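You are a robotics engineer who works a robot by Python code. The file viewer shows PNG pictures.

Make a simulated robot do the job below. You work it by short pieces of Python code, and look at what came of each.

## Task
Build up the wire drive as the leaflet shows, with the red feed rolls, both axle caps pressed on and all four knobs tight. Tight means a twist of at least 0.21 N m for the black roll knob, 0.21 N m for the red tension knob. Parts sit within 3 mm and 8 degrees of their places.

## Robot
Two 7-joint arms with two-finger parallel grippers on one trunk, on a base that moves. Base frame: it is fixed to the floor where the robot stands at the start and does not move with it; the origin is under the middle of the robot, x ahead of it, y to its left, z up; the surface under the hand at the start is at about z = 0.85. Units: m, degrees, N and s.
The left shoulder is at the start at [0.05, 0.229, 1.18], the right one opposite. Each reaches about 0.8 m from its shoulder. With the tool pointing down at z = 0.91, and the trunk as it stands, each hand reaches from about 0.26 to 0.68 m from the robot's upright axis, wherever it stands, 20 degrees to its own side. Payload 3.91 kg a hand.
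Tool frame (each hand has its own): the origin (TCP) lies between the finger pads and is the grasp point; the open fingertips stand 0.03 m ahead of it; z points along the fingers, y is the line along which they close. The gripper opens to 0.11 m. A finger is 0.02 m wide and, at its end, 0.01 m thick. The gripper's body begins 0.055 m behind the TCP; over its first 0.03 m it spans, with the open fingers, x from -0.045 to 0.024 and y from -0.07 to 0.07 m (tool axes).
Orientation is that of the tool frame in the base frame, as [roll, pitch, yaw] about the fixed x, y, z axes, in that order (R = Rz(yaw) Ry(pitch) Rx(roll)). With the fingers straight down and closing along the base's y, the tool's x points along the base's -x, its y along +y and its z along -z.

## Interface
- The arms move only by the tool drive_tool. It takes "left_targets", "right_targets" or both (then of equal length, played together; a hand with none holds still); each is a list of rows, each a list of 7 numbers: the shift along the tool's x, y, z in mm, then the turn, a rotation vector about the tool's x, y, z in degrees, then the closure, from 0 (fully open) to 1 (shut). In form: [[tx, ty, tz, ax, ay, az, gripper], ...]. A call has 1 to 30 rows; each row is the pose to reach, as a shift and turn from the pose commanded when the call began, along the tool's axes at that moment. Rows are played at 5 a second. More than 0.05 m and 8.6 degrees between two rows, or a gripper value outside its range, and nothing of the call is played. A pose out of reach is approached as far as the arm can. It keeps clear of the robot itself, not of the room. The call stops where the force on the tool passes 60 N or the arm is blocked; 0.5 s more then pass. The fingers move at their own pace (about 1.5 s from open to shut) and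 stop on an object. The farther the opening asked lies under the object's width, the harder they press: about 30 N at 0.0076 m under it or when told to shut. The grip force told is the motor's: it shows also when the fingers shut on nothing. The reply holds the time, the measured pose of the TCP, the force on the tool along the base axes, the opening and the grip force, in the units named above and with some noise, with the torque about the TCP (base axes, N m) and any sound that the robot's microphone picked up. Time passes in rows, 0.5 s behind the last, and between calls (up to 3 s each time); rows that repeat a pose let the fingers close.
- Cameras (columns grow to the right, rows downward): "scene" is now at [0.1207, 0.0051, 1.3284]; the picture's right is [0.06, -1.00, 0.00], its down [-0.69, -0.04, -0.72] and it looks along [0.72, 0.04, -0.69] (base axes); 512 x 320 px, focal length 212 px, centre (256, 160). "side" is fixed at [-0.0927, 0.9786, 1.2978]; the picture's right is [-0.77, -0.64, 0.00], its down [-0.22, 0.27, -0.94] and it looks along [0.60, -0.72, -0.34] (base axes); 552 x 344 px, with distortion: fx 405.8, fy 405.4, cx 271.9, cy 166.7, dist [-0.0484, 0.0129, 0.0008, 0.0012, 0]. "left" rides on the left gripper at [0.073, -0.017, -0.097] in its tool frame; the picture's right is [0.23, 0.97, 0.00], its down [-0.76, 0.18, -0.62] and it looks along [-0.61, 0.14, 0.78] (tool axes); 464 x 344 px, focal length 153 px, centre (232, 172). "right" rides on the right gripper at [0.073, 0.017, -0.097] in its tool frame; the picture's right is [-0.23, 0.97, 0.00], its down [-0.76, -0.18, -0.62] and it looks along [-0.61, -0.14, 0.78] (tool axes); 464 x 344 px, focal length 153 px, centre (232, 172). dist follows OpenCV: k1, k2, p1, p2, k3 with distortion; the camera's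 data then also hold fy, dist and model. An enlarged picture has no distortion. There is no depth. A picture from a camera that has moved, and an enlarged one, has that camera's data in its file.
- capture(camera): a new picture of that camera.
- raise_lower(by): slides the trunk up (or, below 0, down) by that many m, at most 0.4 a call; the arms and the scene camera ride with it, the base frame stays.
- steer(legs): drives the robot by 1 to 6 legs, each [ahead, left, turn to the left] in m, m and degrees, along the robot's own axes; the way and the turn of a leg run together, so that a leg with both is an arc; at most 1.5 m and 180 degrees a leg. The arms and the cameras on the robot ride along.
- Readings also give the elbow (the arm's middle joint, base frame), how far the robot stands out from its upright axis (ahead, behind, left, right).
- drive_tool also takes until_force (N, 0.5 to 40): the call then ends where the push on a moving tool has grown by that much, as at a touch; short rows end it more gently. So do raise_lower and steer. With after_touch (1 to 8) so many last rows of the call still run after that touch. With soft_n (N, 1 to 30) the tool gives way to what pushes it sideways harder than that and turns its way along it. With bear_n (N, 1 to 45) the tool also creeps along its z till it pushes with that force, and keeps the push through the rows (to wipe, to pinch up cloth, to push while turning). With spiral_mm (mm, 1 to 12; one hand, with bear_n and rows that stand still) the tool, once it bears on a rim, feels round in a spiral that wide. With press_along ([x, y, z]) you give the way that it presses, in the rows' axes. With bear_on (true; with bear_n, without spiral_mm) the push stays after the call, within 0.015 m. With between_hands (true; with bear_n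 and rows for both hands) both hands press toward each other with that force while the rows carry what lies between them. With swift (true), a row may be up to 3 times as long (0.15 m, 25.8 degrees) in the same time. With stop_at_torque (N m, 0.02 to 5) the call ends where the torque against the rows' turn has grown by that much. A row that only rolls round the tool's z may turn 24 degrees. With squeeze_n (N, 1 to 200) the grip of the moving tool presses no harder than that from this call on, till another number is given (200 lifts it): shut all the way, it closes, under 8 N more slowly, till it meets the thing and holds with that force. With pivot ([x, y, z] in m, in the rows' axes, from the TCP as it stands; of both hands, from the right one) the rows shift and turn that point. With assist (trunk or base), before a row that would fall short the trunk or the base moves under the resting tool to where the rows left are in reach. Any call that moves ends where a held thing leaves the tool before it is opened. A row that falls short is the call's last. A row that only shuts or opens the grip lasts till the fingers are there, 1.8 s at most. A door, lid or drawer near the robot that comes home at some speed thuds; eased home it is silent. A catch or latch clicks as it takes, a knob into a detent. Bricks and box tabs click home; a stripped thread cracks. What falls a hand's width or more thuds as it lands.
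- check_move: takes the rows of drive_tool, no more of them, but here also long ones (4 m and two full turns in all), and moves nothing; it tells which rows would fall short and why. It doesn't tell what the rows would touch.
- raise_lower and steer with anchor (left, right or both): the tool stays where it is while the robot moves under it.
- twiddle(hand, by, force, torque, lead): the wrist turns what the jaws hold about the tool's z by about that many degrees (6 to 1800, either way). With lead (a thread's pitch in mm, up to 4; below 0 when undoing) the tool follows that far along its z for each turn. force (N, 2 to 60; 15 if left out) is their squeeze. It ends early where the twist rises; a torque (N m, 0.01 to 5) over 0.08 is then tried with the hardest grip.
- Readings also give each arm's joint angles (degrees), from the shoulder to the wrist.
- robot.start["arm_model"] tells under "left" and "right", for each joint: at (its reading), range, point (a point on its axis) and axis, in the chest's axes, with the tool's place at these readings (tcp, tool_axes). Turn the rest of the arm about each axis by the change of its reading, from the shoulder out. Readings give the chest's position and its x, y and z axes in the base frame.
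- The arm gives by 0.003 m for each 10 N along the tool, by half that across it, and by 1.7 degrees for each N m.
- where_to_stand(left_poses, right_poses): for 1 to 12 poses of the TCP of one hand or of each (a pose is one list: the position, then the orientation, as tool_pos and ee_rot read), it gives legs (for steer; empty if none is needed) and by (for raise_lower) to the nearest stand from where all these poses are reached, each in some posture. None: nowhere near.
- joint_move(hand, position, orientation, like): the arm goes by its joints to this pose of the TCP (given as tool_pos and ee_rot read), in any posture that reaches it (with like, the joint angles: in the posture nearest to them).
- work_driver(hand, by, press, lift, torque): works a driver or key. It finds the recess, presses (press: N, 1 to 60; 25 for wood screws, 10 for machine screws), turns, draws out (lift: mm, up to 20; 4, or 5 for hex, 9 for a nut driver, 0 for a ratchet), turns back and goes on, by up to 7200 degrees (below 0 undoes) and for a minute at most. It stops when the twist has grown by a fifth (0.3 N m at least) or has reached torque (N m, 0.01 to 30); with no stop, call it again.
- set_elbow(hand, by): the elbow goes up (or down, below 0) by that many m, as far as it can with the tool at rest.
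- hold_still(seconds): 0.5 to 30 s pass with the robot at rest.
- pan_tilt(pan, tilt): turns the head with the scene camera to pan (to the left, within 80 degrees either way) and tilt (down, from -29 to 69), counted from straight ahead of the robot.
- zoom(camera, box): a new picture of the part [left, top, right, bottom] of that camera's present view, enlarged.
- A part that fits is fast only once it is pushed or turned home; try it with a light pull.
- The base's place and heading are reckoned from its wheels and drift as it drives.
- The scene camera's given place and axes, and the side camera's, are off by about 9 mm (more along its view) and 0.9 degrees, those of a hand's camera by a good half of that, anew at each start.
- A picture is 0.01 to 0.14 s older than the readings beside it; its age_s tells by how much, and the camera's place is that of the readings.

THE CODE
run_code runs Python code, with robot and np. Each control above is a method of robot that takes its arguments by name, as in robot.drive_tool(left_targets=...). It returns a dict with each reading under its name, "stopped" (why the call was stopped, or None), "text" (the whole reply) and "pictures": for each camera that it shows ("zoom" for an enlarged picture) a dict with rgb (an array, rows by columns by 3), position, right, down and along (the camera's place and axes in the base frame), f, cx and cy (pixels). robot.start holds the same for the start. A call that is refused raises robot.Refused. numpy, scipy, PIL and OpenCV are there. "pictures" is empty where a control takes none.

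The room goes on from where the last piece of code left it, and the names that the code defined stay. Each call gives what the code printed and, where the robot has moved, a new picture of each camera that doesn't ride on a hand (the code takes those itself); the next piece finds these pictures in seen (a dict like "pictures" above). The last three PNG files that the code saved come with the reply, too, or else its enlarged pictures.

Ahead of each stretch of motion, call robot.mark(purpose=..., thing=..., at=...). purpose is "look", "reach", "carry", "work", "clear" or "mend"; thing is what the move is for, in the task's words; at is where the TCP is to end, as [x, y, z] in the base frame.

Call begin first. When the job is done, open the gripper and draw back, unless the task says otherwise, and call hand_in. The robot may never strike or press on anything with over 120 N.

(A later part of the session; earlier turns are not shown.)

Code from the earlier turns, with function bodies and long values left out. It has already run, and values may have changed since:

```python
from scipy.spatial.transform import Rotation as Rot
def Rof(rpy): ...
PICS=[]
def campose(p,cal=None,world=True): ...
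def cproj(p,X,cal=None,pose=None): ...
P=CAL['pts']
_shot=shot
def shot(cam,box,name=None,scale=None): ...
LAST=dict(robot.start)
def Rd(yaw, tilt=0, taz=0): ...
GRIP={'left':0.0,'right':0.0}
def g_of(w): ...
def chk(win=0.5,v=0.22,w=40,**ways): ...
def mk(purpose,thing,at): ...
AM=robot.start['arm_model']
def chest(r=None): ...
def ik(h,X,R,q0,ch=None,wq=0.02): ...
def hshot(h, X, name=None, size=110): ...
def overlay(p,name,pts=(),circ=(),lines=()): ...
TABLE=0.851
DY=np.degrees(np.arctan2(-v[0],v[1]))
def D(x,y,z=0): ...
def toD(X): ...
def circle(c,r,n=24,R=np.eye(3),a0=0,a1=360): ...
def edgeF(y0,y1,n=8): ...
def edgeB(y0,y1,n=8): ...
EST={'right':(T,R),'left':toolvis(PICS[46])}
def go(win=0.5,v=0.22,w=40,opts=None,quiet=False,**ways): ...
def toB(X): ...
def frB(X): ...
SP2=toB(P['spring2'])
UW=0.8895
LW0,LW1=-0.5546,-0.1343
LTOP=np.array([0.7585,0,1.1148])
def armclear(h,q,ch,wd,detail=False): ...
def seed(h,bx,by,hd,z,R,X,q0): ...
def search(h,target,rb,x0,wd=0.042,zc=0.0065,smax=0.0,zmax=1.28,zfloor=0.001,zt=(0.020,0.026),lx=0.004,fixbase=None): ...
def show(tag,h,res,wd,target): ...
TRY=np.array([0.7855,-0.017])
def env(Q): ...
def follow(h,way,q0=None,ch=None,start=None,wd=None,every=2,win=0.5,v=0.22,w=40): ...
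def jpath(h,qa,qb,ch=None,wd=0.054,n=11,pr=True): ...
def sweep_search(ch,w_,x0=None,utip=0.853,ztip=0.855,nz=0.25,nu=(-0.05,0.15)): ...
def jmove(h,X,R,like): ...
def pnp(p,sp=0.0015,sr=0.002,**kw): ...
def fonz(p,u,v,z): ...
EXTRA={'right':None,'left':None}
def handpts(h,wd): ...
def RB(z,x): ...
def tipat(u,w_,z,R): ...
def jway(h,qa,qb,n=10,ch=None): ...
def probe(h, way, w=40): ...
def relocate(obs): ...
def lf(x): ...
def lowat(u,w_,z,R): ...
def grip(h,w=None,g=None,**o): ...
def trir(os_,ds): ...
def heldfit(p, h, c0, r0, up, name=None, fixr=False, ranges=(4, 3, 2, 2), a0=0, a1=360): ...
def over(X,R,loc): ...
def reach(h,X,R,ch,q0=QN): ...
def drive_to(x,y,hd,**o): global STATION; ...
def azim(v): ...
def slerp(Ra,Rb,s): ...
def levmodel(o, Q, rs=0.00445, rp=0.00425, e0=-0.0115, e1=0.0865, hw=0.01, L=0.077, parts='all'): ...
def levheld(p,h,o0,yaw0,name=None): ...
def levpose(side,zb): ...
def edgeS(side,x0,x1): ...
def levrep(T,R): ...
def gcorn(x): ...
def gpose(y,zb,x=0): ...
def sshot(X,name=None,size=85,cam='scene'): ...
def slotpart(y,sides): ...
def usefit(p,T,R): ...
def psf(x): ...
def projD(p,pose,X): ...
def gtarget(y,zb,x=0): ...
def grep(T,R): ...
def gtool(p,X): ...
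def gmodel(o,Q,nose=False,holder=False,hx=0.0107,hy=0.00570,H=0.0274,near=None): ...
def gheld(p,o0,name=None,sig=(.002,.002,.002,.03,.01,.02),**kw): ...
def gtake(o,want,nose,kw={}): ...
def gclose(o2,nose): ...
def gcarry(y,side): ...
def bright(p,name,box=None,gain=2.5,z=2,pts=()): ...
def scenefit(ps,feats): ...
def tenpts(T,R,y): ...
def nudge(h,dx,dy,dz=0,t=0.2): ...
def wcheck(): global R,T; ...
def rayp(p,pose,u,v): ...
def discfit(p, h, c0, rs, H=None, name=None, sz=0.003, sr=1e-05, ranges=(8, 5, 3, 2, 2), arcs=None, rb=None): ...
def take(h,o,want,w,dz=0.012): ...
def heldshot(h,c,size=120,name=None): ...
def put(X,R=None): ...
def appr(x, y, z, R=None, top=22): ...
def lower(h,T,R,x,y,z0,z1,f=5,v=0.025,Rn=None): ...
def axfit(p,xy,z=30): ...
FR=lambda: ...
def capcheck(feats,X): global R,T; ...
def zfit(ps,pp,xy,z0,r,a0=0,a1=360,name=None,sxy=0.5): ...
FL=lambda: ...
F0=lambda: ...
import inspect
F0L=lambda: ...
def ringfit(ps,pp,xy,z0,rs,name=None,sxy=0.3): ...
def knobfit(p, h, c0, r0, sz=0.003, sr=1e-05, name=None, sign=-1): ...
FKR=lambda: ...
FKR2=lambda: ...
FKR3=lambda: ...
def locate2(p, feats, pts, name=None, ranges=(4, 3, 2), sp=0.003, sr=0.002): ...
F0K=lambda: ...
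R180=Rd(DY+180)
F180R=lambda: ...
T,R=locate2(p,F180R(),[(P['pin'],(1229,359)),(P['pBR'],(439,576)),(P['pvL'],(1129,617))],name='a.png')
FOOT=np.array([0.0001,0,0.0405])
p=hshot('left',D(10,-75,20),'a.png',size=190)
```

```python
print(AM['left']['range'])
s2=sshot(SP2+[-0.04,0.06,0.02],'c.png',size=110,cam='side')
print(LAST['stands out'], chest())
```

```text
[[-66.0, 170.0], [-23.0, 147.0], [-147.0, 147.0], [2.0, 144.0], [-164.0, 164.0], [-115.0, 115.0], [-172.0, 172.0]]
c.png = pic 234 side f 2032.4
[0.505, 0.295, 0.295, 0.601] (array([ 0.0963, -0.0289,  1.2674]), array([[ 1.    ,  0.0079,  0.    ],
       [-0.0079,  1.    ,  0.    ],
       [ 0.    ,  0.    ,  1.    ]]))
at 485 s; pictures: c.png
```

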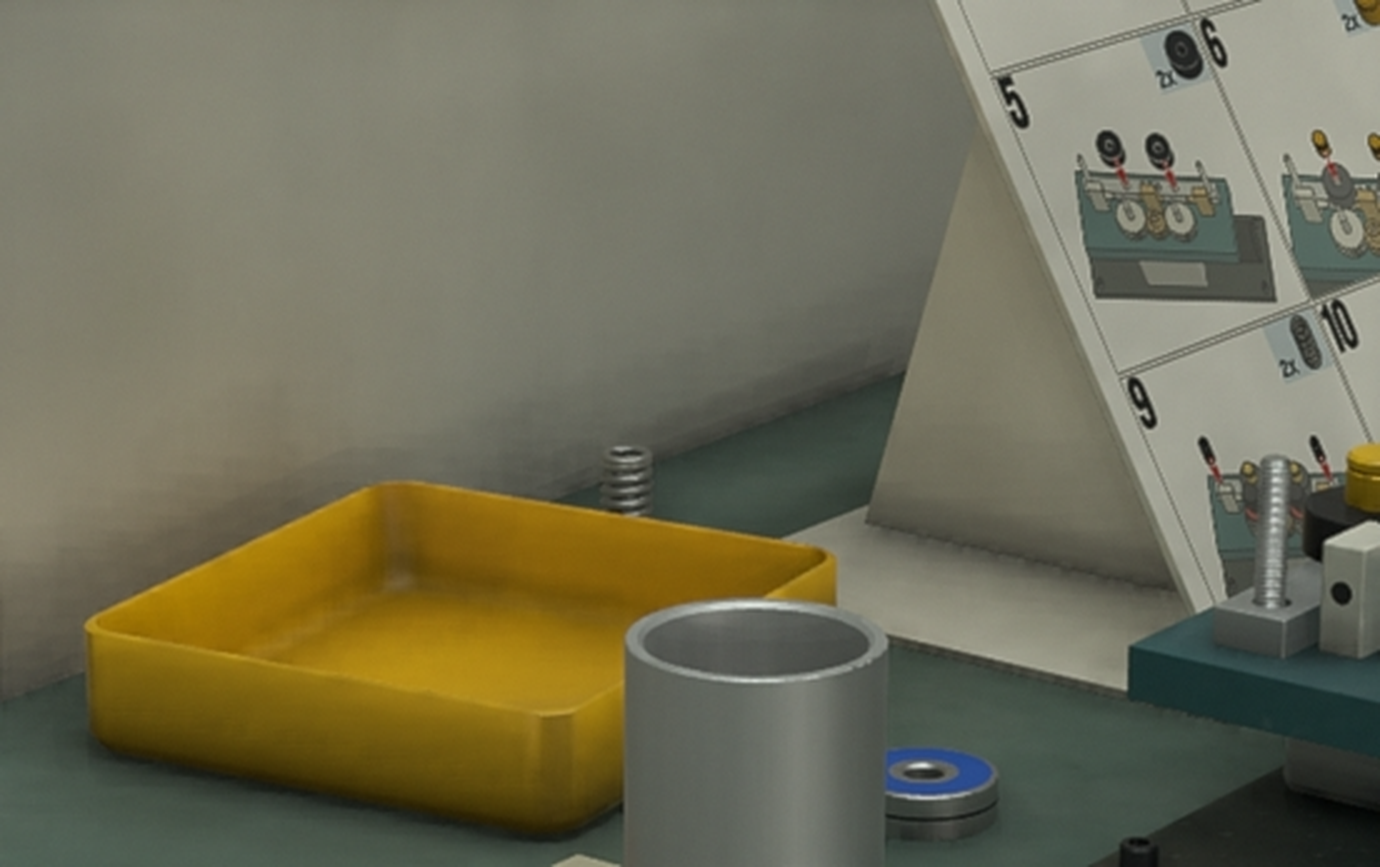

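```python
print(EXTRA, TRY, LW0, LW1, UW, LTOP)
tg=(0.8485,-0.1773)
cB=toB(chest()[0]); print(cB)
res={}
for tag,(bx,by,hd,z) in dict(now=(cB[0],cB[1],-0.4,None),a=(0.087,0.0,-25,None),b=(0.087,-0.046,-30,None),c=(0.09,-0.033,-20,None),d=(0.09,-0.033,-35,None),e=(0.09,0.03,-35,None)).items():
    Rt=Rd(-36,49,-36)
    x0=seed('left',bx,by,hd,1.18,Rt,frB([tg[0],tg[1],TABLE+0.014]),[60,20,-70,20,-90,40,20])
    res[tag]=search('left',tg,0.29,x0,wd=0.03,zc=0.014,fixbase=(bx*100,by*100,hd/10,z))
    show(tag,'left',res[tag],0.03,tg)
```

```text
{'right': None, 'left': None} [ 0.7855 -0.017 ] -0.5546 -0.1343 0.8895 [0.7585 0.     1.1148]
[ 0.0951 -0.0327  1.2674]
now -5.9 [  9.5  -3.3  -0.  105.6] [  81.  -19.  -70.   12. -117.   29.    3.] z [ 0.72 -0.43 -0.54] x [ 0.46 -0.28  0.84] l [-7. -0. 28.] [18.3, 137.7, 39.0, 6.7, 17.1, 81.5, 6.7, 15.5]
a -13.1 [  8.7   0.   -2.5 118.1] [  69.   21.  -79.   45. -126.   32.   26.] z [ 0.59 -0.45 -0.67] x [ 0.53 -0.4   0.75] l [-7. -0. 26.] [14.1, 114.1, 46.4, 14.1, 22.4, 82.9, 14.1, 69.4]
b -14.3 [  8.7  -4.6  -3.  118.9] [  63.   38.  -74.   61. -128.   35.   27.] z [ 0.57 -0.45 -0.69] x [ 0.54 -0.43  0.73] l [-7. -0. 29.] [15.2, 111.0, 45.7, 15.4, 23.7, 83.8, 15.2, 71.1]
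c -14.3 [  9.   -3.3  -2.  119.3] [  70.   16.  -83.   38. -110.   31.   10.] z [ 0.55 -0.46 -0.7 ] x [ 0.54 -0.45  0.71] l [-6.  0. 29.] [15.2, 107.5, 47.2, 15.2, 25.1, 85.2, 15.2, 80.7]
d -14.5 [  9.   -3.3  -3.5 120.1] [  58.   44.  -70.   66. -133.   36.   33.] z [ 0.57 -0.45 -0.69] x [ 0.54 -0.43  0.72] l [-6. -0. 29.] [15.4, 111.4, 45.5, 15.4, 23.4, 83.2, 15.4, 73.0]
e -17.1 [  9.    3.   -3.5 120.2] [  65.   31.  -70.   48. -119.   41.   14.] z [ 0.46 -0.44 -0.78] x [ 0.56 -0.54  0.63] l [ 2. -0. 29.] [18.0, 95.6, 51.2, 18.2, 28.0, 86.8, 18.0, 82.7]
at 485 s; pictures: none, as the robot has not moved
```

```python
pr=shot('right',None,'a.png') if False else None
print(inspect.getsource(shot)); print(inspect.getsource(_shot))
seenst={}
for i,p_ in PICS.items():
    if p_['cam']=='scene':
        R_,t_=campose(p_); seenst.setdefault(p_['st'],[]).append((toB(t_).round(3),round(azim(R_[:,2]),1)))
for k,v in seenst.items(): print(k,v[0],v[-1])
shot('right',[0,0,464,344],'a.png'); shot('left',[0,0,464,344],'b.png'); shot('side',[300,130,552,344],'c.png');
```

```text
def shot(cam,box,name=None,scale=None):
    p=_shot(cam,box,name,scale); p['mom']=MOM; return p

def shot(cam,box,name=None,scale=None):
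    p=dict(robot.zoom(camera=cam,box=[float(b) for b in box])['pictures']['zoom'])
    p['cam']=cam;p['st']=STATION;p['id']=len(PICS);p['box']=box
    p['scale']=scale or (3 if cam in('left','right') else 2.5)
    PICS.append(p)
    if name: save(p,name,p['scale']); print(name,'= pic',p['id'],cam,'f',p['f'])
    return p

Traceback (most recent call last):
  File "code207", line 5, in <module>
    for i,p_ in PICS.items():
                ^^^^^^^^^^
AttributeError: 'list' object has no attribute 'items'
at 485 s; pictures: none, as the robot has not moved
```

```python
seenst={}
for p_ in PICS:
    if p_['cam']=='scene':
        R_,t_=campose(p_); seenst.setdefault(p_['st'],[]).append((toB(t_).round(3),round(azim(R_[:,2]),1)))
for k,v in seenst.items(): print(k,v[0],v[-1])
pa=shot('right',[0,0,464,344],'a.png'); pb=shot('left',[0,0,464,344],'b.png'); pc=shot('side',[300,130,552,344],'c.png');
```

```text
0 (array([ 0.118, -0.001,  1.327]), 2.3) (array([ 0.093, -0.071,  1.339]), -45.7)
1 (array([0.194, 0.483, 1.329]), -0.5) (array([0.193, 0.483, 1.333]), -0.5)
2 (array([ 0.192, -0.034,  1.326]), -1.8) (array([ 0.192, -0.034,  1.426]), -1.9)
3 (array([ 0.245, -0.156,  1.427]), 27.7) (array([ 0.245, -0.156,  1.425]), 27.7)
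4 (array([ 0.215, -0.04 ,  1.417]), -1.4) (array([ 0.215, -0.039,  1.417]), -1.4)
a.png = pic 235 right f 153.1
b.png = pic 236 left f 153.1
c.png = pic 237 side f 641.1
at 485 s; pictures: a.png, b.png, c.png
```

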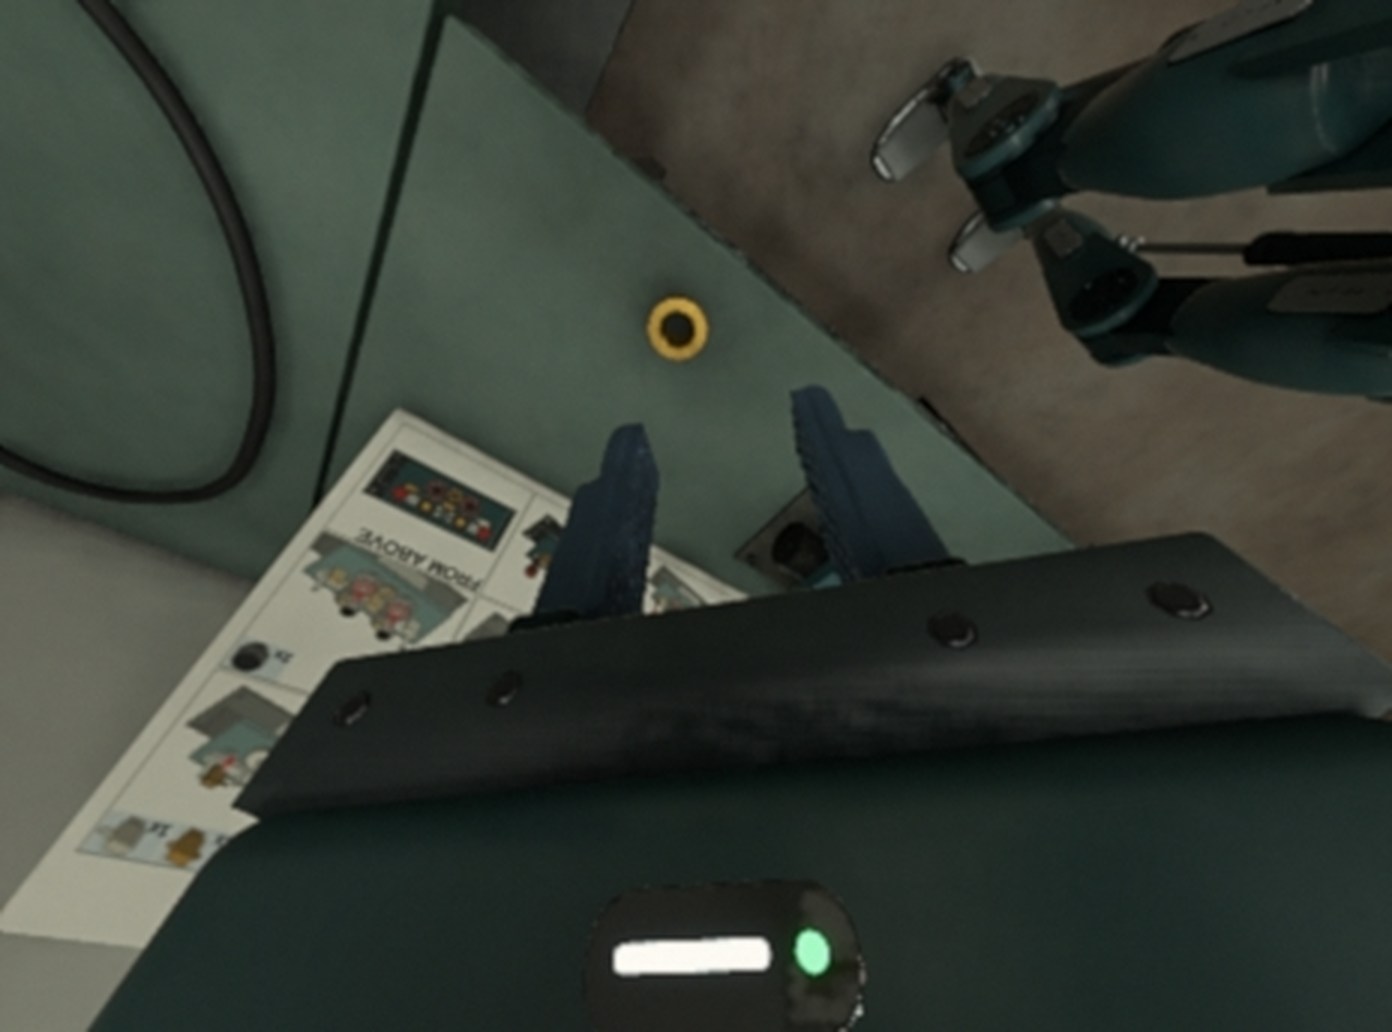

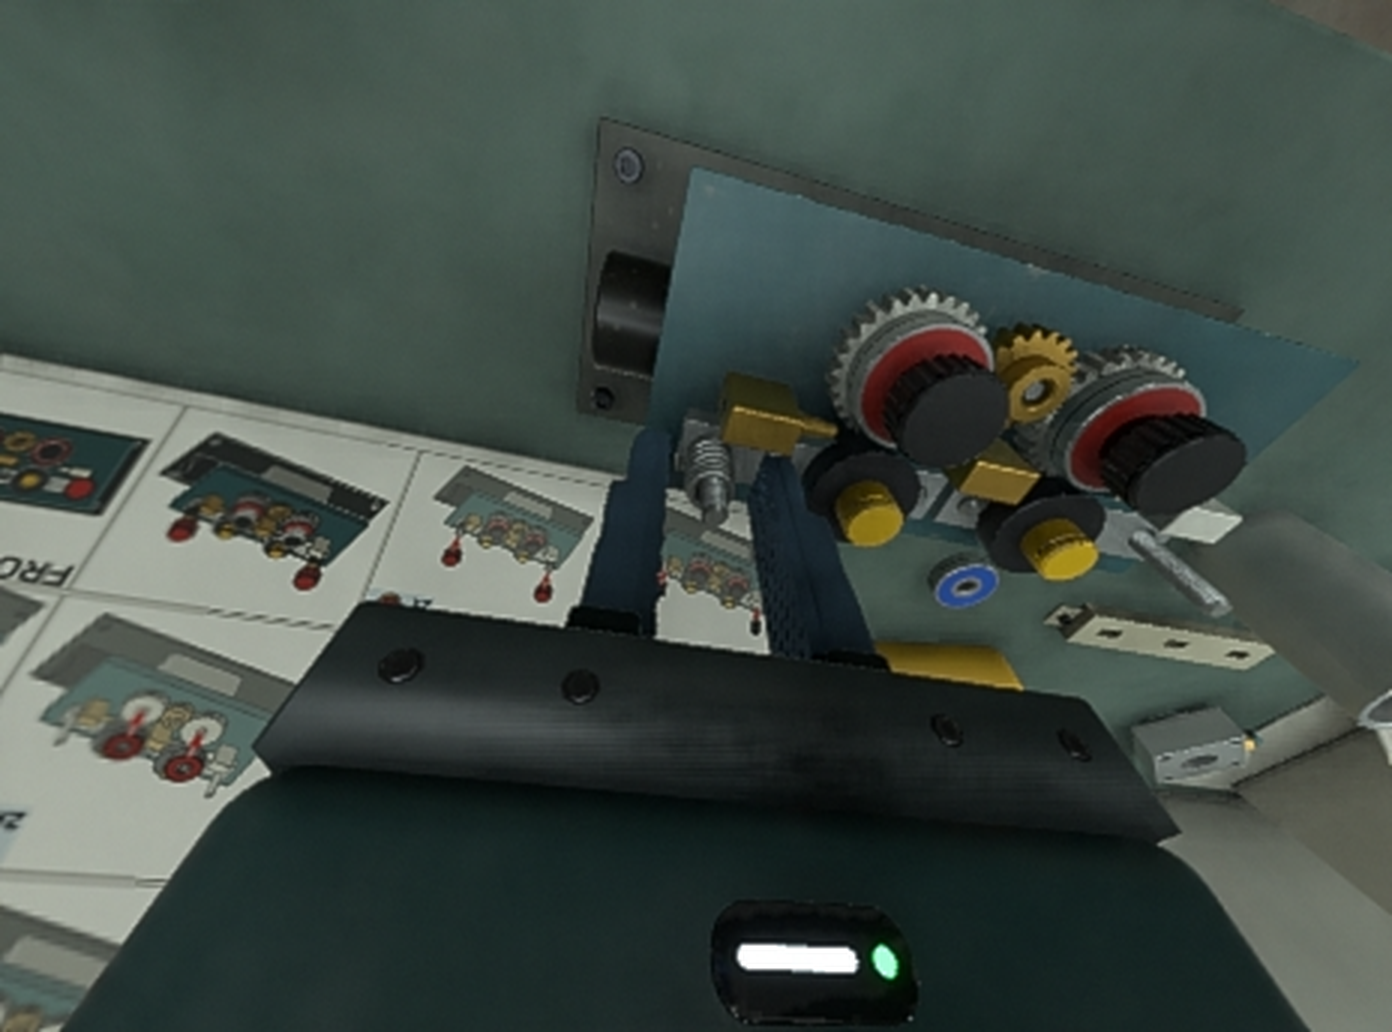

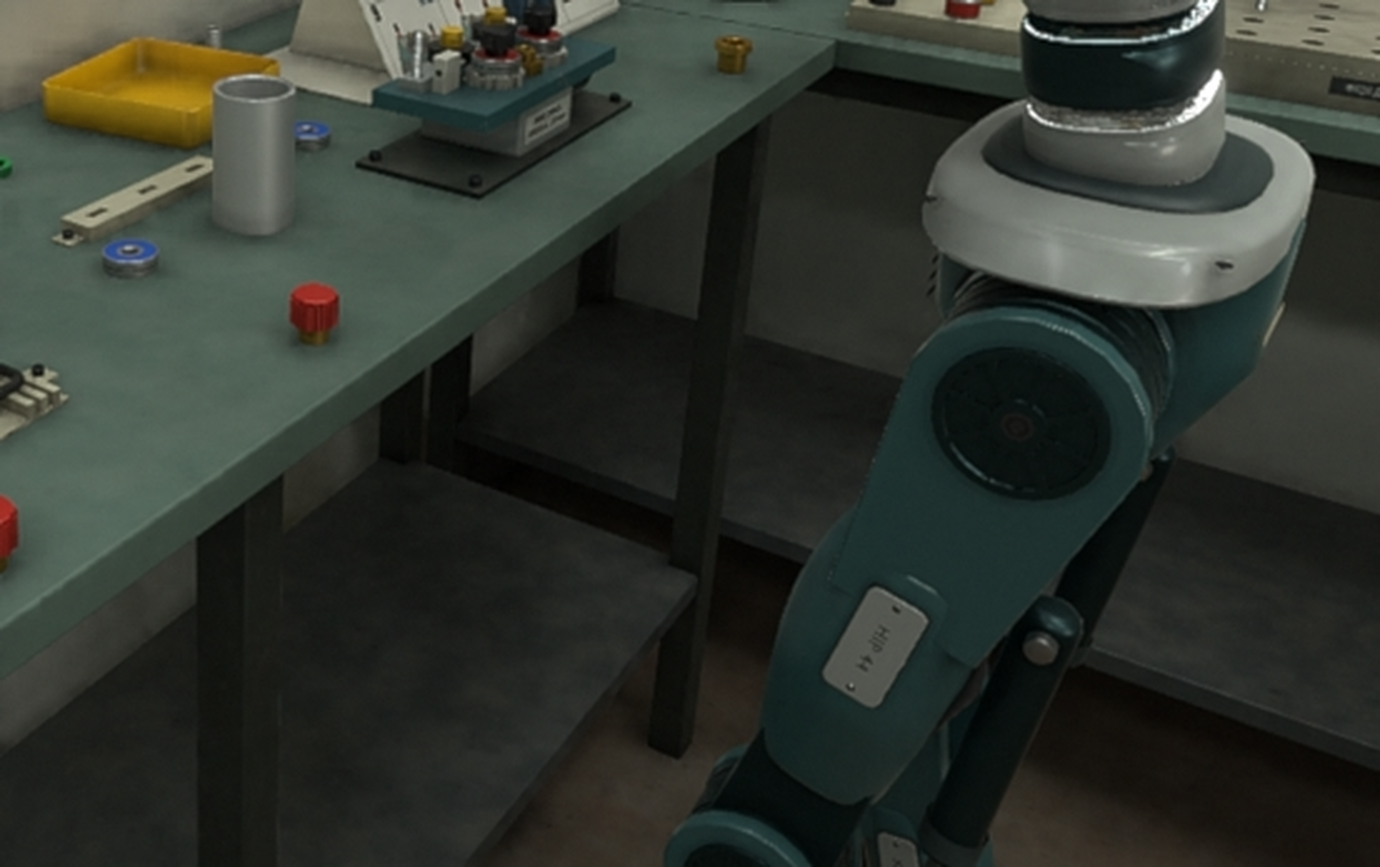

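```python
res={}
for (bx,by,hd) in [(0.115,-0.033,-25),(0.115,-0.033,-35),(0.115,0.0,-30),(0.115,0.03,-30),(0.095,-0.033,-40),(0.115,-0.033,-45)]:
  for z in (None,126.5):
    Rt=Rd(-40,40,-40); tag=(bx,by,hd,z)
    x0=seed('left',bx,by,hd,1.2 if z is None else z/100,Rt,frB([tg[0],tg[1],TABLE+0.014]),[65,30,-70,45,-110,40,14])
    res[tag]=search('left',tg,0.25,x0,wd=0.03,zc=0.014,fixbase=(bx*100,by*100,hd/10,z),zt=(0.018,0.023),lx=0.002)
    show(tag,'left',res[tag],0.03,tg)
    ch=res[tag][4]
    out=[]
    for X,Rr_ in ((P['rk2']+[0,0,0.018],Rd(-30)),(P['rk1']+[0,0,0.018],Rd(0)),(D(20,88,80),Rd(-30)),(D(20,-88,80),Rd(-30))):
        q,e=ik('left',X,Rr_,[60,50,-80,100,-100,80,30],ch); out.append((q.round(0).tolist(),round(e,1)))
    print('     ',out)
```

```text
(0.115, -0.033, -25, None) -15.0 [ 11.5  -3.3  -2.5 120.3] [  65.   27.  -75.   53. -119.   41.   15.] z [ 0.47 -0.43 -0.77] x [ 0.57 -0.52  0.64] l [-0. -0. 26.] [15.8, 96.0, 52.3, 15.9, 26.4, 83.9, 17.2, 81.3]
      [([54.0, 118.0, -98.0, 143.0, -114.0, 53.0, 27.0], np.float64(0.0)), ([76.0, 135.0, -112.0, 95.0, -81.0, 58.0, -20.0], np.float64(0.0)), ([73.0, 51.0, -75.0, 120.0, -98.0, 97.0, 62.0], np.float64(0.0)), ([79.0, 18.0, -79.0, 90.0, -101.0, 97.0, 65.0], np.float64(0.0))]
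(0.115, -0.033, -25, 126.5) -14.9 [ 11.5  -3.3  -2.5 126.5] [  61.   21.  -74.   41. -116.   33.    6.] z [ 0.47 -0.44 -0.77] x [ 0.56 -0.52  0.64] l [-0. -0. 26.] [15.7, 95.1, 52.9, 15.9, 26.8, 84.6, 17.2, 86.7]
      [([48.0, 107.0, -104.0, 135.0, -128.0, 45.0, 38.0], np.float64(0.0)), ([79.0, 128.0, -124.0, 90.0, -80.0, 47.0, -20.0], np.float64(0.0)), ([66.0, 51.0, -78.0, 118.0, -106.0, 91.0, 61.0], np.float64(0.0)), ([72.0, 18.0, -81.0, 88.0, -107.0, 92.0, 63.0], np.float64(0.0))]
(0.115, -0.033, -35, None) -15.1 [ 11.5  -3.3  -3.5 120.1] [  60.   45.  -72.   68. -124.   42.   25.] z [ 0.47 -0.43 -0.77] x [ 0.57 -0.52  0.63] l [-0. -0. 26.] [15.8, 95.2, 52.2, 16.0, 26.3, 82.9, 18.2, 83.5]
      [([50.0, 132.0, -107.0, 143.0, -115.0, 41.0, 23.0], np.float64(3.3)), ([74.0, 146.0, -118.0, 91.0, -74.0, 54.0, -29.0], np.float64(0.0)), ([71.0, 67.0, -72.0, 129.0, -96.0, 95.0, 66.0], np.float64(0.0)), ([77.0, 33.0, -77.0, 101.0, -100.0, 98.0, 71.0], np.float64(0.0))]
(0.115, -0.033, -35, 126.5) -15.0 [ 11.5  -3.3  -3.5 126.5] [  55.   40.  -72.   59. -125.   34.   22.] z [ 0.47 -0.43 -0.77] x [ 0.57 -0.52  0.63] l [-0. -0. 26.] [15.9, 95.1, 52.3, 15.9, 26.4, 83.2, 18.0, 87.6]
      [([52.0, 119.0, -119.0, 136.0, -134.0, 36.0, 40.0], np.float64(0.0)), ([87.0, 144.0, -125.0, 85.0, -83.0, 53.0, -28.0], np.float64(0.0)), ([62.0, 66.0, -76.0, 127.0, -106.0, 87.0, 65.0], np.float64(0.0)), ([70.0, 32.0, -79.0, 99.0, -107.0, 93.0, 69.0], np.float64(0.0))]
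(0.115, 0.0, -30, None) -15.0 [ 11.5  -0.   -3.  120.4] [  64.   30.  -74.   56. -124.   41.   22.] z [ 0.48 -0.43 -0.76] x [ 0.57 -0.51  0.65] l [-1. -0. 26.] [15.9, 97.2, 51.7, 16.0, 26.0, 83.3, 16.9, 80.4]
      [([47.0, 118.0, -96.0, 143.0, -115.0, 48.0, 33.0], np.float64(13.8)), ([74.0, 143.0, -114.0, 101.0, -83.0, 55.0, -17.0], np.float64(0.0)), ([73.0, 52.0, -74.0, 121.0, -98.0, 97.0, 66.0], np.float64(0.0)), ([79.0, 20.0, -78.0, 88.0, -101.0, 97.0, 67.0], np.float64(0.0))]
(0.115, 0.0, -30, 126.5) -15.0 [ 11.5   0.   -3.  126.5] [  61.   25.  -76.   43. -119.   33.   15.] z [ 0.47 -0.43 -0.77] x [ 0.57 -0.52  0.64] l [-0. -0. 26.] [15.8, 95.5, 52.4, 15.8, 26.5, 83.8, 17.5, 86.9]
      [([48.0, 107.0, -109.0, 139.0, -134.0, 45.0, 48.0], np.float64(0.0)), ([77.0, 136.0, -126.0, 96.0, -83.0, 45.0, -16.0], np.float64(0.0)), ([66.0, 52.0, -77.0, 118.0, -106.0, 91.0, 65.0], np.float64(0.0)), ([72.0, 19.0, -81.0, 86.0, -107.0, 92.0, 65.0], np.float64(0.0))]
(0.115, 0.03, -30, None) -14.9 [ 11.5   3.   -3.  120.3] [  67.   24.  -76.   48. -121.   41.   19.] z [ 0.46 -0.43 -0.78] x [ 0.57 -0.53  0.63] l [-0. -0. 26.] [15.9, 94.5, 52.6, 15.9, 26.6, 83.5, 18.2, 84.2]
      [([43.0, 111.0, -90.0, 143.0, -114.0, 52.0, 39.0], np.float64(23.1)), ([70.0, 143.0, -114.0, 108.0, -84.0, 52.0, -11.0], np.float64(0.0)), ([74.0, 46.0, -75.0, 116.0, -98.0, 98.0, 68.0], np.float64(0.0)), ([80.0, 14.0, -79.0, 81.0, -101.0, 97.0, 65.0], np.float64(0.0))]
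(0.115, 0.03, -30, 126.5) -14.9 [ 11.5   3.   -3.  126.5] [  62.   17.  -74.   34. -117.   32.   10.] z [ 0.47 -0.44 -0.77] x [ 0.56 -0.53  0.64] l [-0. -0. 26.] [15.7, 94.9, 52.9, 16.2, 26.8, 84.5, 17.3, 86.9]
      [([47.0, 102.0, -105.0, 141.0, -136.0, 50.0, 55.0], np.float64(0.0)), ([71.0, 134.0, -126.0, 102.0, -84.0, 39.0, -9.0], np.float64(0.0)), ([67.0, 46.0, -78.0, 114.0, -107.0, 92.0, 66.0], np.float64(0.0)), ([73.0, 14.0, -81.0, 79.0, -107.0, 91.0, 63.0], np.float64(0.0))]
(0.095, -0.033, -40, None) -15.1 [  9.5  -3.3  -4.  120. ] [  59.   51.  -71.   68. -120.   40.   24.] z [ 0.47 -0.43 -0.77] x [ 0.57 -0.52  0.63] l [-0. -0. 26.] [15.8, 95.4, 52.2, 16.0, 26.3, 83.0, 18.0, 87.5]
      [([51.0, 137.0, -111.0, 141.0, -112.0, 39.0, 19.0], np.float64(0.0)), ([70.0, 146.0, -122.0, 86.0, -65.0, 50.0, -34.0], np.float64(0.0)), ([69.0, 76.0, -71.0, 129.0, -95.0, 92.0, 63.0], np.float64(0.0)), ([76.0, 41.0, -75.0, 103.0, -99.0, 98.0, 70.0], np.float64(0.0))]
(0.095, -0.033, -40, 126.5) -15.0 [  9.5  -3.3  -4.  126.5] [  53.   46.  -69.   59. -121.   33.   20.] z [ 0.47 -0.43 -0.77] x [ 0.57 -0.52  0.64] l [-0. -0. 26.] [15.8, 95.3, 52.3, 16.0, 26.5, 83.5, 17.8, 87.3]
      [([54.0, 123.0, -123.0, 133.0, -130.0, 33.0, 36.0], np.float64(0.0)), ([17.0, 103.0, -138.0, 80.0, -126.0, -38.0, 71.0], np.float64(0.0)), ([62.0, 75.0, -76.0, 127.0, -104.0, 83.0, 62.0], np.float64(0.0)), ([69.0, 40.0, -78.0, 101.0, -106.0, 92.0, 69.0], np.float64(0.0))]
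(0.115, -0.033, -45, None) -15.2 [ 11.5  -3.3  -4.5 120.2] [  53.   62.  -69.   80. -127.   40.   35.] z [ 0.47 -0.42 -0.77] x [ 0.58 -0.51  0.63] l [-0. -0. 26.] [16.0, 96.4, 51.5, 16.1, 25.7, 81.8, 18.3, 87.5]
      [([48.0, 144.0, -121.0, 142.0, -118.0, 30.0, 20.0], np.float64(0.0)), ([39.0, 127.0, -146.0, 86.0, -163.0, -33.0, 90.0], np.float64(8.9)), ([68.0, 85.0, -72.0, 137.0, -94.0, 89.0, 67.0], np.float64(0.0)), ([74.0, 48.0, -74.0, 111.0, -98.0, 97.0, 76.0], np.float64(0.0))]
(0.115, -0.033, -45, 126.5) -15.3 [ 11.5  -3.3  -4.5 126.5] [  46.   56.  -67.   72. -133.   33.   37.] z [ 0.49 -0.43 -0.76] x [ 0.58 -0.5   0.65] l [-1. -0. 26.] [16.1, 98.7, 50.8, 16.5, 25.3, 82.0, 17.0, 85.6]
      [([59.0, 133.0, -134.0, 135.0, -136.0, 30.0, 35.0], np.float64(0.0)), ([-6.0, 89.0, -141.0, 77.0, -97.0, -58.0, 59.0], np.float64(0.0)), ([60.0, 83.0, -78.0, 134.0, -105.0, 80.0, 67.0], np.float64(0.0)), ([67.0, 47.0, -77.0, 109.0, -106.0, 91.0, 75.0], np.float64(0.0))]
at 485 s; pictures: none, as the robot has not moved
```

```python
RS=Rd(-41,40,-41)
SPW=frB([0.8485,-0.1773,TABLE])
GS=SPW+[0,0,0.016]-0.024*RS[:,2]
c0,C0=chest(); h0=azim(C0[:,0])
c1=frB([0.115,-0.033,c0[2]]); C1=Rof([0,0,-25]); ch1=(c1,C1)
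ST1=GS-0.27*RS[:,2]
ST0=c0+C0@(C1.T@(ST1-c1)); RS0=C0@C1.T@RS
print(toB(ST0),toB(ST1))
Tl,Rl=EST['left']
Rm=Rd(-110)
wl=[dict(p=Tl+[0,0,0.045],v=0.12),dict(p=np.array([0.545,-0.14,1.05]),R=Rd(-160)),dict(p=np.array([0.56,0.05,1.08]),R=Rd(-85,15,-16),w=0.034),dict(p=ST0,R=RS0)]
q,_=follow('left',wl,every=3)
chk(left=wl)
w2=[dict(p=GS-0.06*RS[:,2]),dict(p=GS,v=0.06)]
g0=GRIP['left'];GRIP['left']=g_of(0.034)
q2,_=follow('left',w2,q0=q,ch=ch1,start=(ST1,RS),every=1)
GRIP['left']=g0
print(armclear('left',q2,ch1,0.034,True))
```

```text
[0.6433 0.2015 1.0922] [ 0.7109 -0.0477  1.0922]
3 [ 546. -211. 1006.] [  82.  -17.  -94.   52.  -95.   84. -106.] err 0.0 elb [ 437.   68. 1227.] restH 16.0 zmin 0.9755
6 [ 541. -149. 1052.] [ 87.  -3. -92.  74. -93.  87. -78.] err 0.0 elb [ 462.  145. 1253.] restH 61.5 zmin 1.0211
9 [ 548.  -89. 1062.] [ 88.  11. -91.  89. -96.  84. -52.] err 0.0 elb [ 466.  217. 1257.] restH 69.3 zmin 1.0289
12 [ 555.  -29. 1071.] [  88.   23.  -90.  100. -100.   83.  -29.] err 0.0 elb [ 454.  281. 1259.] restH 77.2 zmin 1.0362
15 [ 564.   30. 1080.] [  88.   34.  -88.  109. -105.   83.   -8.] err 0.0 elb [ 432.  336. 1258.] restH 97.8 zmin 1.043
18 [ 590.   88. 1084.] [  84.   46.  -84.  112. -109.   75.    5.] err 0.0 elb [ 393.  393. 1244.] restH 98.2 zmin 1.0468
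21 [ 617.  145. 1088.] [  78.   57.  -79.  113. -114.   67.   20.] err 0.0 elb [ 351.  433. 1233.] restH 102.5 zmin 1.0535
24 [ 641.  198. 1092.] [  73.   63.  -75.  112. -119.   59.   35.] err 0.0 elb [ 320.  454. 1226.] restH 117.8 zmin 1.0621
26 [ 643.  202. 1092.] [  72.   64.  -74.  112. -120.   59.   37.] err 0.0 elb [ 318.  456. 1226.] restH 119.7 zmin 1.0628
26 rows: every row is in reach
1 [ 714.  -50. 1088.] [  72.   63.  -75.  111. -120.   58.   36.] err 0.0 elb [ 522.  316. 1224.] boardH 48.2 zmin 1.0584
2 [ 727.  -63. 1066.] [  71.   60.  -76.  106. -122.   56.   36.] err 0.0 elb [ 529.  301. 1215.] boardH 32.8 zmin 1.0368
3 [ 747.  -82. 1033.] [  70.   55.  -79.   98. -124.   51.   36.] err 0.0 elb [ 539.  277. 1204.] boardH 25.9 zmin 1.0038
4 [ 768. -101. 1000.] [  67.   49.  -80.   89. -126.   48.   33.] err 0.0 elb [ 546.  250. 1186.] boardH 8.2 zmin 0.9701
5 [ 788. -120.  966.] [  66.   42.  -81.   79. -125.   43.   30.] err 0.0 elb [ 551.  218. 1171.] boardH 1.9 zmin 0.9365
6 [ 805. -137.  938.] [  65.   36.  -82.   68. -123.   39.   26.] err 0.0 elb [ 553.  188. 1160.] boardH 13.2 zmin 0.9083
7 [ 815. -145.  922.] [  64.   33.  -82.   62. -121.   36.   22.] err 0.0 elb [ 552.  169. 1153.] boardH 24.7 zmin 0.8931
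8 [ 820. -151.  913.] [  65.   30.  -83.   57. -119.   35.   20.] err 0.0 elb [ 552.  156. 1150.] boardA 28.4 zmin 0.8838
9 [ 826. -156.  904.] [  64.   28.  -83.   52. -117.   33.   17.] err 0.0 elb [ 550.  143. 1146.] boardA 22.6 zmin 0.8746
10 [ 832. -161.  895.] [  64.   25.  -82.   47. -114.   32.   13.] err 0.0 elb [ 548.  128. 1142.] boardA 18.1 zmin 0.8654
11 [ 836. -165.  888.] [  63.   22.  -82.   42. -111.   31.    9.] err 0.0 elb [ 545.  115. 1138.] wallH 14.8 zmin 0.8583
12 [ 837. -167.  885.] [  63.   21.  -82.   41. -110.   30.    8.] err 0.0 elb [ 544.  110. 1137.] wallH 13.4 zmin 0.856
13 [ 837. -167.  885.] [  63.   21.  -82.   41. -110.   30.    7.] err 0.0 elb [ 544.  110. 1137.] wallH 13.4 zmin 0.856
({'wallH': 13.4, 'wallA': 94.4, 'boardH': 51.7, 'boardA': 15.7, 'strutH': 27.7, 'strutA': 85.0, 'restH': 20.7, 'restA': 90.3}, 0.8559757257824676)
at 485 s; pictures: scene, side
```

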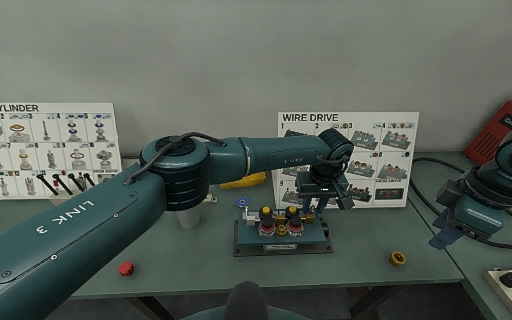

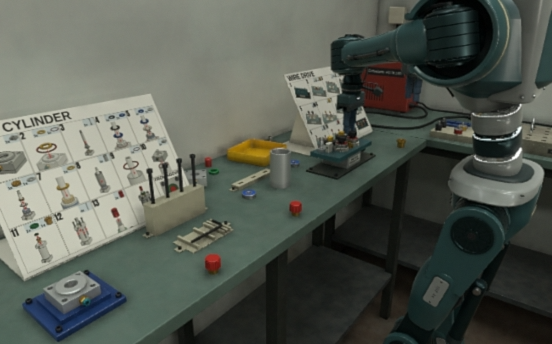

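```python
GB=toB(GS); print(GB)
def clr(XB,R=RS,ch=ch1,q0=q2,wd=0.034):
    q,e=ik('left',frB(XB),R,q0,ch); d,zm=armclear('left',q,ch,wd,True); k=min(d,key=d.get); return d[k],k
for z in (1.05,1.0,0.97,0.95,0.93,0.915,0.90):
    print(z)
    for w_ in np.arange(-0.16,-0.02,0.02):
        print('  ',round(w_,2),[ (lambda c:f'{c[0]:.0f}{c[1][0]}{c[1][-1]}')(clr([u,w_,z])) for u in (0.76,0.78,0.80,0.81,0.82,0.83)])
```

```text
[ 0.8373 -0.1667  0.8854]
1.05
   -0.16 ['-1bH', '-2bH', '-2bH', '-2bH', '-0bH', '-2bH']
   -0.14 ['-1bH', '-2bH', '-1bH', '-2bH', '-0bH', '-2bH']
   -0.12 ['0bH', '3bH', '-1bH', '-2bH', '3bH', '3bH']
   -0.1 ['11bH', '20bH', '7bH', '6bH', '10bH', '17bH']
   -0.08 ['28bH', '33bH', '26bH', '26bH', '28bH', '21wH']
   -0.06 ['46bH', '50bH', '46bH', '41wH', '31wH', '21wH']
   -0.04 ['65bH', '69bH', '51wH', '41wH', '31wH', '21wH']
   -0.02 ['84bH', '71wH', '51wH', '41wH', '31wH', '21wH']
1.0
   -0.16 ['-2bH', '-2bH', '-2bH', '-2bH', '-2bH', '-1bH']
   -0.14 ['-2bH', '-2bH', '-2bH', '-0bH', '-2bH', '3bH']
   -0.12 ['3bH', '-1bH', '-1bH', '2bH', '6bH', '11bH']
   -0.1 ['15bH', '6bH', '14bH', '18bH', '24bH', '21wH']
   -0.08 ['29bH', '26bH', '31bH', '35bH', '31wH', '21wH']
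   -0.06 ['48bH', '46bH', '49bH', '41wH', '31wH', '21wH']
   -0.04 ['67bH', '66bH', '51wH', '41wH', '31wH', '21wH']
   -0.02 ['87bH', '71wH', '51wH', '41wH', '31wH', '21wH']
0.97
   -0.16 ['-2bH', '-2bH', '-1bH', '-2bH', '3bH', '7bH']
   -0.14 ['-2bH', '-2bH', '0bH', '1bH', '9bH', '17bH']
   -0.12 ['-2bH', '-1bH', '6bH', '10bH', '15bH', '21wH']
   -0.1 ['6bH', '13bH', '22bH', '27bH', '31wH', '21wH']
   -0.08 ['26bH', '30bH', '38bH', '41wH', '31wH', '21wH']
   -0.06 ['46bH', '48bH', '51wH', '41wH', '31wH', '21wH']
   -0.04 ['59rH', '59rH', '51wH', '41wH', '31wH', '21wH']
   -0.02 ['59rH', '59rH', '51wH', '41wH', '31wH', '21wH']
0.95
   -0.16 ['-2bH', '-1bH', '-2bH', '4bH', '8bH', '16bH']
   -0.14 ['-2bH', '-1bH', '2bH', '10bH', '18bH', '21wH']
   -0.12 ['-1bH', '2bH', '10bH', '17bH', '24bH', '21wH']
   -0.1 ['9bH', '17bH', '28bH', '32bH', '31wH', '21wH']
   -0.08 ['27bH', '35bH', '39rH', '39rH', '31wH', '21wH']
   -0.06 ['39rH', '39rH', '39rH', '39rH', '31wH', '21wH']
   -0.04 ['39rH', '39rH', '39rH', '39rH', '31wH', '21wH']
   -0.02 ['39rH', '39rH', '39rH', '39rH', '31wH', '21wH']
0.93
   -0.16 ['-2bH', '-2bH', '4bH', '9bH', '17bH', '19bA']
   -0.14 ['-2bH', '-2bH', '12bH', '20bH', '28bH', '21wH']
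   -0.12 ['-1bH', '7bH', '18bH', '25rH', '26rH', '21wH']
   -0.1 ['14bH', '19rH', '19rH', '19rH', '19rH', '19rH']
   -0.08 ['19rH', '19rH', '19rH', '19rH', '19rH', '19rH']
   -0.06 ['19rH', '19rH', '19rH', '19rH', '19rH', '19rH']
   -0.04 ['19rH', '19rH', '19rH', '19rH', '19rH', '19rH']
   -0.02 ['19rH', '19rH', '19rH', '19rH', '19rH', '19rH']
0.915
   -0.16 ['-1bH', '-2bH', '8bH', '16bH', '19bA', '18bA']
   -0.14 ['-0bH', '2bH', '19bH', '27bH', '31wH', '21wH']
   -0.12 ['2bH', '10bH', '15rH', '16rH', '17rH', '19rH']
   -0.1 ['4rH', '4rH', '4rH', '4rH', '4rH', '4rH']
   -0.08 ['4rH', '4rH', '4rH', '4rH', '4rH', '4rH']
   -0.06 ['4rH', '4rH', '4rH', '4rH', '4rH', '4rH']
   -0.04 ['4rH', '4rH', '4rH', '4rH', '4rH', '4rH']
   -0.02 ['4rH', '4rH', '4rH', '4rH', '4rH', '4rH']
0.9
   -0.16 ['-1bH', '3bH', '15bH', '20bA', '19bA', '19bA']
   -0.14 ['0bH', '9bH', '21rH', '22rH', '24rH', '21wH']
   -0.12 ['1rH', '4rH', '6rH', '6rH', '7rH', '8rH']
   -0.1 ['-11rH', '-8rH', '-6rH', '-6rH', '-5rH', '-3rH']
   -0.08 ['-11rH', '-11rH', '-11rH', '-11rH', '-11rH', '-11rH']
   -0.06 ['-11rH', '-11rH', '-11rH', '-11rH', '-11rH', '-11rH']
   -0.04 ['-11rH', '-11rH', '-11rH', '-11rH', '-11rH', '-11rH']
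   -0.02 ['-11rH', '-11rH', '-11rH', '-11rH', '-11rH', '-11rH']
at 485 s; pictures: none, as the robot has not moved
```

```python
ST1=frB([0.73,-0.01,1.06])
ST0=c0+C0@(C1.T@(ST1-c1)); print(toB(ST0))
wl=[dict(p=Tl+[0,0,0.045],v=0.12),dict(p=np.array([0.545,-0.14,1.05]),R=Rd(-160)),dict(p=np.array([0.565,0.07,1.07]),R=Rd(-85,15,-16),w=0.036),dict(p=ST0,R=RS0)]
q,_=follow('left',wl,every=4,w=42)
mk('reach','spring',GS)
r=go(left=wl,w=42)
```

```text
[0.645  0.2438 1.06  ]
4 [ 543. -193. 1026.] [ 85. -13. -94.  60. -93.  85. -97.] err 0.0 elb [ 448.   91. 1242.] restH 36.7 zmin 0.9963
8 [ 548.  -98. 1056.] [ 89.   9. -93.  86. -93.  83. -59.] err 0.0 elb [ 466.  205. 1262.] restH 64.3 zmin 1.0239
12 [ 560.   -6. 1065.] [  90.   27.  -93.  103. -100.   80.  -27.] err 0.0 elb [ 447.  301. 1267.] restH 74.0 zmin 1.0296
16 [ 583.   86. 1068.] [  88.   45.  -91.  111. -107.   74.   -3.] err 0.0 elb [ 399.  386. 1257.] restH 81.1 zmin 1.0302
20 [ 619.  177. 1063.] [  79.   61.  -84.  112. -113.   60.   15.] err 0.0 elb [ 332.  448. 1237.] restH 77.3 zmin 1.0282
24 [ 645.  244. 1060.] [  73.   69.  -81.  109. -118.   50.   31.] err 0.0 elb [ 295.  469. 1232.] restH 105.6 zmin 1.0306
25 [ 645.  244. 1060.] [  73.   69.  -81.  109. -118.   50.   31.] err 0.0 elb [ 295.  469. 1232.] restH 105.7 zmin 1.0306
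left reading - command [-0.9  1.4 -3. ] 
t 490.7 stopped: None
  left [ 633.9  270.7 1057. ] [-179.9  -39.8  -16.5] F [-1.1, -0.1, -0.3] M [-0.02, 0.02, 0.02] w 0.0355 gf 0.1 q [73.5, 68.8, -81.6, 108.4, -117.3, 49.5, 31.3] elb [0.2793, 0.4747, 1.2309]
  * left joints allow a turn about the tool's z of : [210.0, -140.0]
  * stops so far : 1
at 491 s; pictures: scene, side
```

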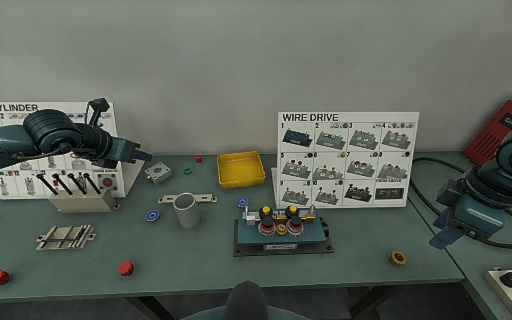

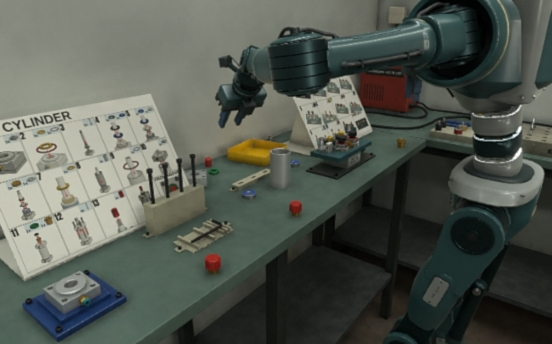

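```python
r=drive_to(c1[0],c1[1],-25)
s=sshot(D(-10,0,20),'c.png',size=110)
overlay(s,'c.png',pts=[P[k] for k in ('pFL','pFR','pBL','pBR','studL','studR','boltFL','boltFR','pin')])
print({k:(cproj(s,P[k])*s['scale']).round(0) for k in ('pFL','pFR','pBL','pBR','studL','studR','boltFL','boltFR','pin')})
```

```text
leg [0.0188 0.0048] -24.549293066652847
t 492.5 stopped: None
  left [ 729.8   14.1 1058.7] [-180.   -39.8  -41.9] F [-0.7, 0.9, -0.2] M [-0.01, -0.01, 0.0] w 0.0355 gf 0.1 q [73.6, 68.8, -81.6, 108.4, -117.3, 49.6, 31.2] elb [0.4972, 0.3466, 1.2323]
  right [ 258.2 -504.2 1058.9] [-179.1    0.  -154. ] F [-0.2, -1.0, -0.8] M [-0.02, -0.01, -0.01] w 0.0417 gf 0.0 q [53.8, 86.3, -56.2, 125.3, 86.0, -89.1, -13.1] elb [-0.0437, -0.5511, 1.2565]
  * stops so far : 1
[0.1139, -0.0343, 1.2661] [0.112, -0.0339, -26.2] [0.569, 0.295, 0.575, 0.601]
c.png = pic 238 scene f 985.2
c.png = pic 238 scene
{'pFL': array([169., 886.]), 'pFR': array([1193.,  401.]), 'pBL': array([ 78., 460.]), 'pBR': array([1007.,   80.]), 'studL': array([158., 395.]), 'studR': array([952.,  75.]), 'boltFL': array([218., 959.]), 'boltFR': array([1254.,  453.]), 'pin': array([666., 471.])}
at 492 s; pictures: scene, side, c.png
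```

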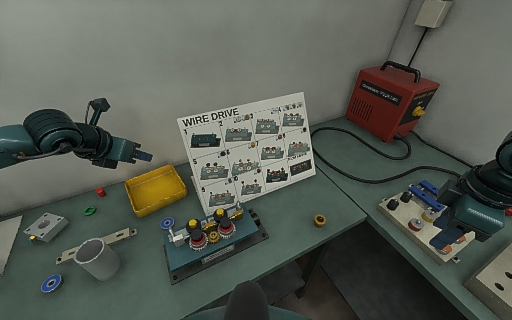

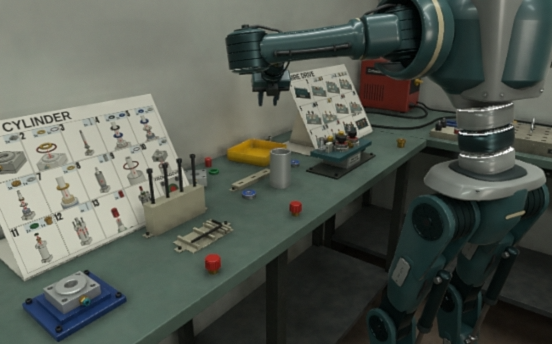

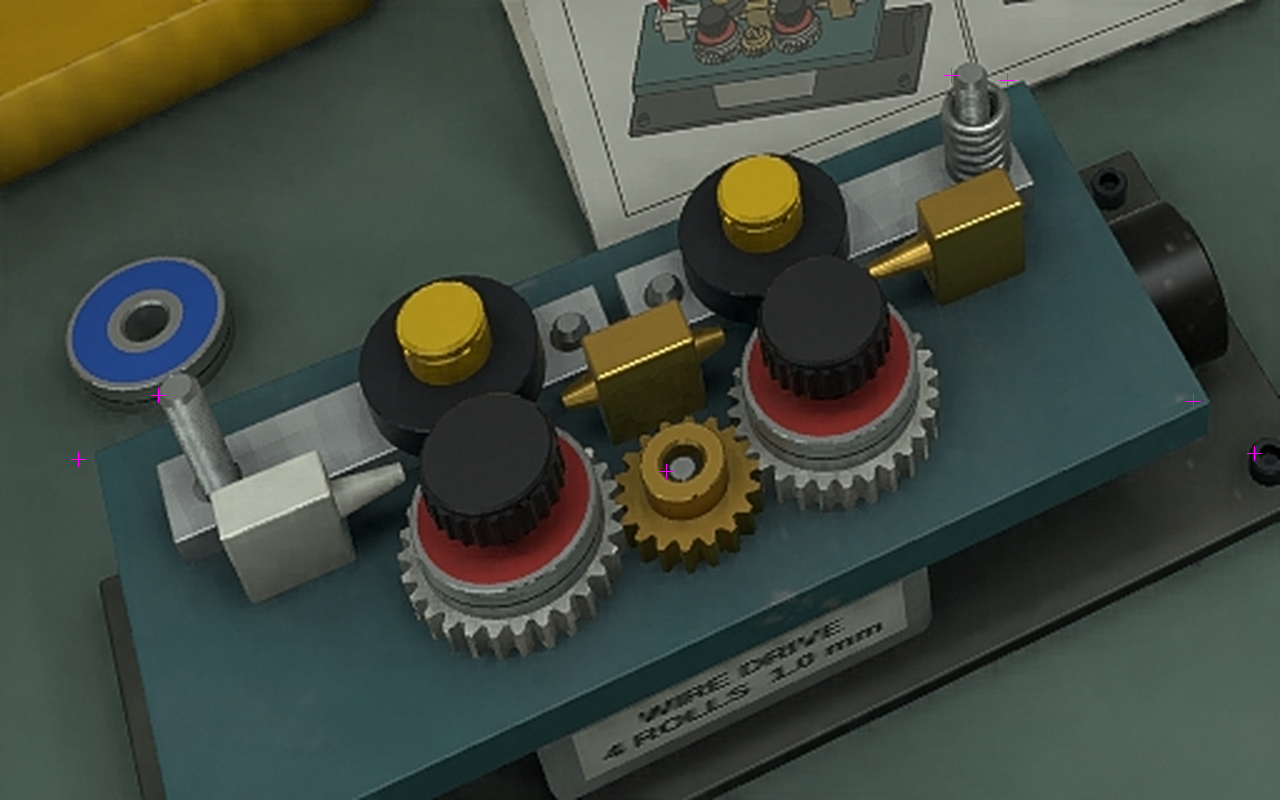

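```python
relocate({238:{'pBL':(96,452),'pBR':(1024,83),'pFR':(1209,402),'studL':(177,387),'studR':(970,76),'boltFR':(1270,456),'pin':(682,468)}})
print(toB(EST['left'][0]),toB(chest()[0]),azim(chest()[1][:,0]))
p=hshot('left',frB([0.82,-0.15,0.90]),'a.png',size=150)
LTL=frB([0.7585,-0.1343,1.1148]); LBL=frB([0.607,-0.1343,0.855])
overlay(p,'a.png',pts=[SPW,SPW+[0,0,0.023],LTL,LBL,frB([0.79,-0.2134,0.853])],lines=[[LTL,LBL],[frB([0.8895,-0.3,TABLE]),frB([0.8895,0.1,TABLE])]])
```

```text
station [0.0584 2.8306 1.0615] rms 0.35 per pic [array([-0.,  0.,  0.])]
[ 0.7293 -0.0094  1.0587] [ 0.1133 -0.0339  1.2661] -25.062921816372775
a.png = pic 239 left f 473.5
a.png = pic 239 left
at 492 s; pictures: a.png
```

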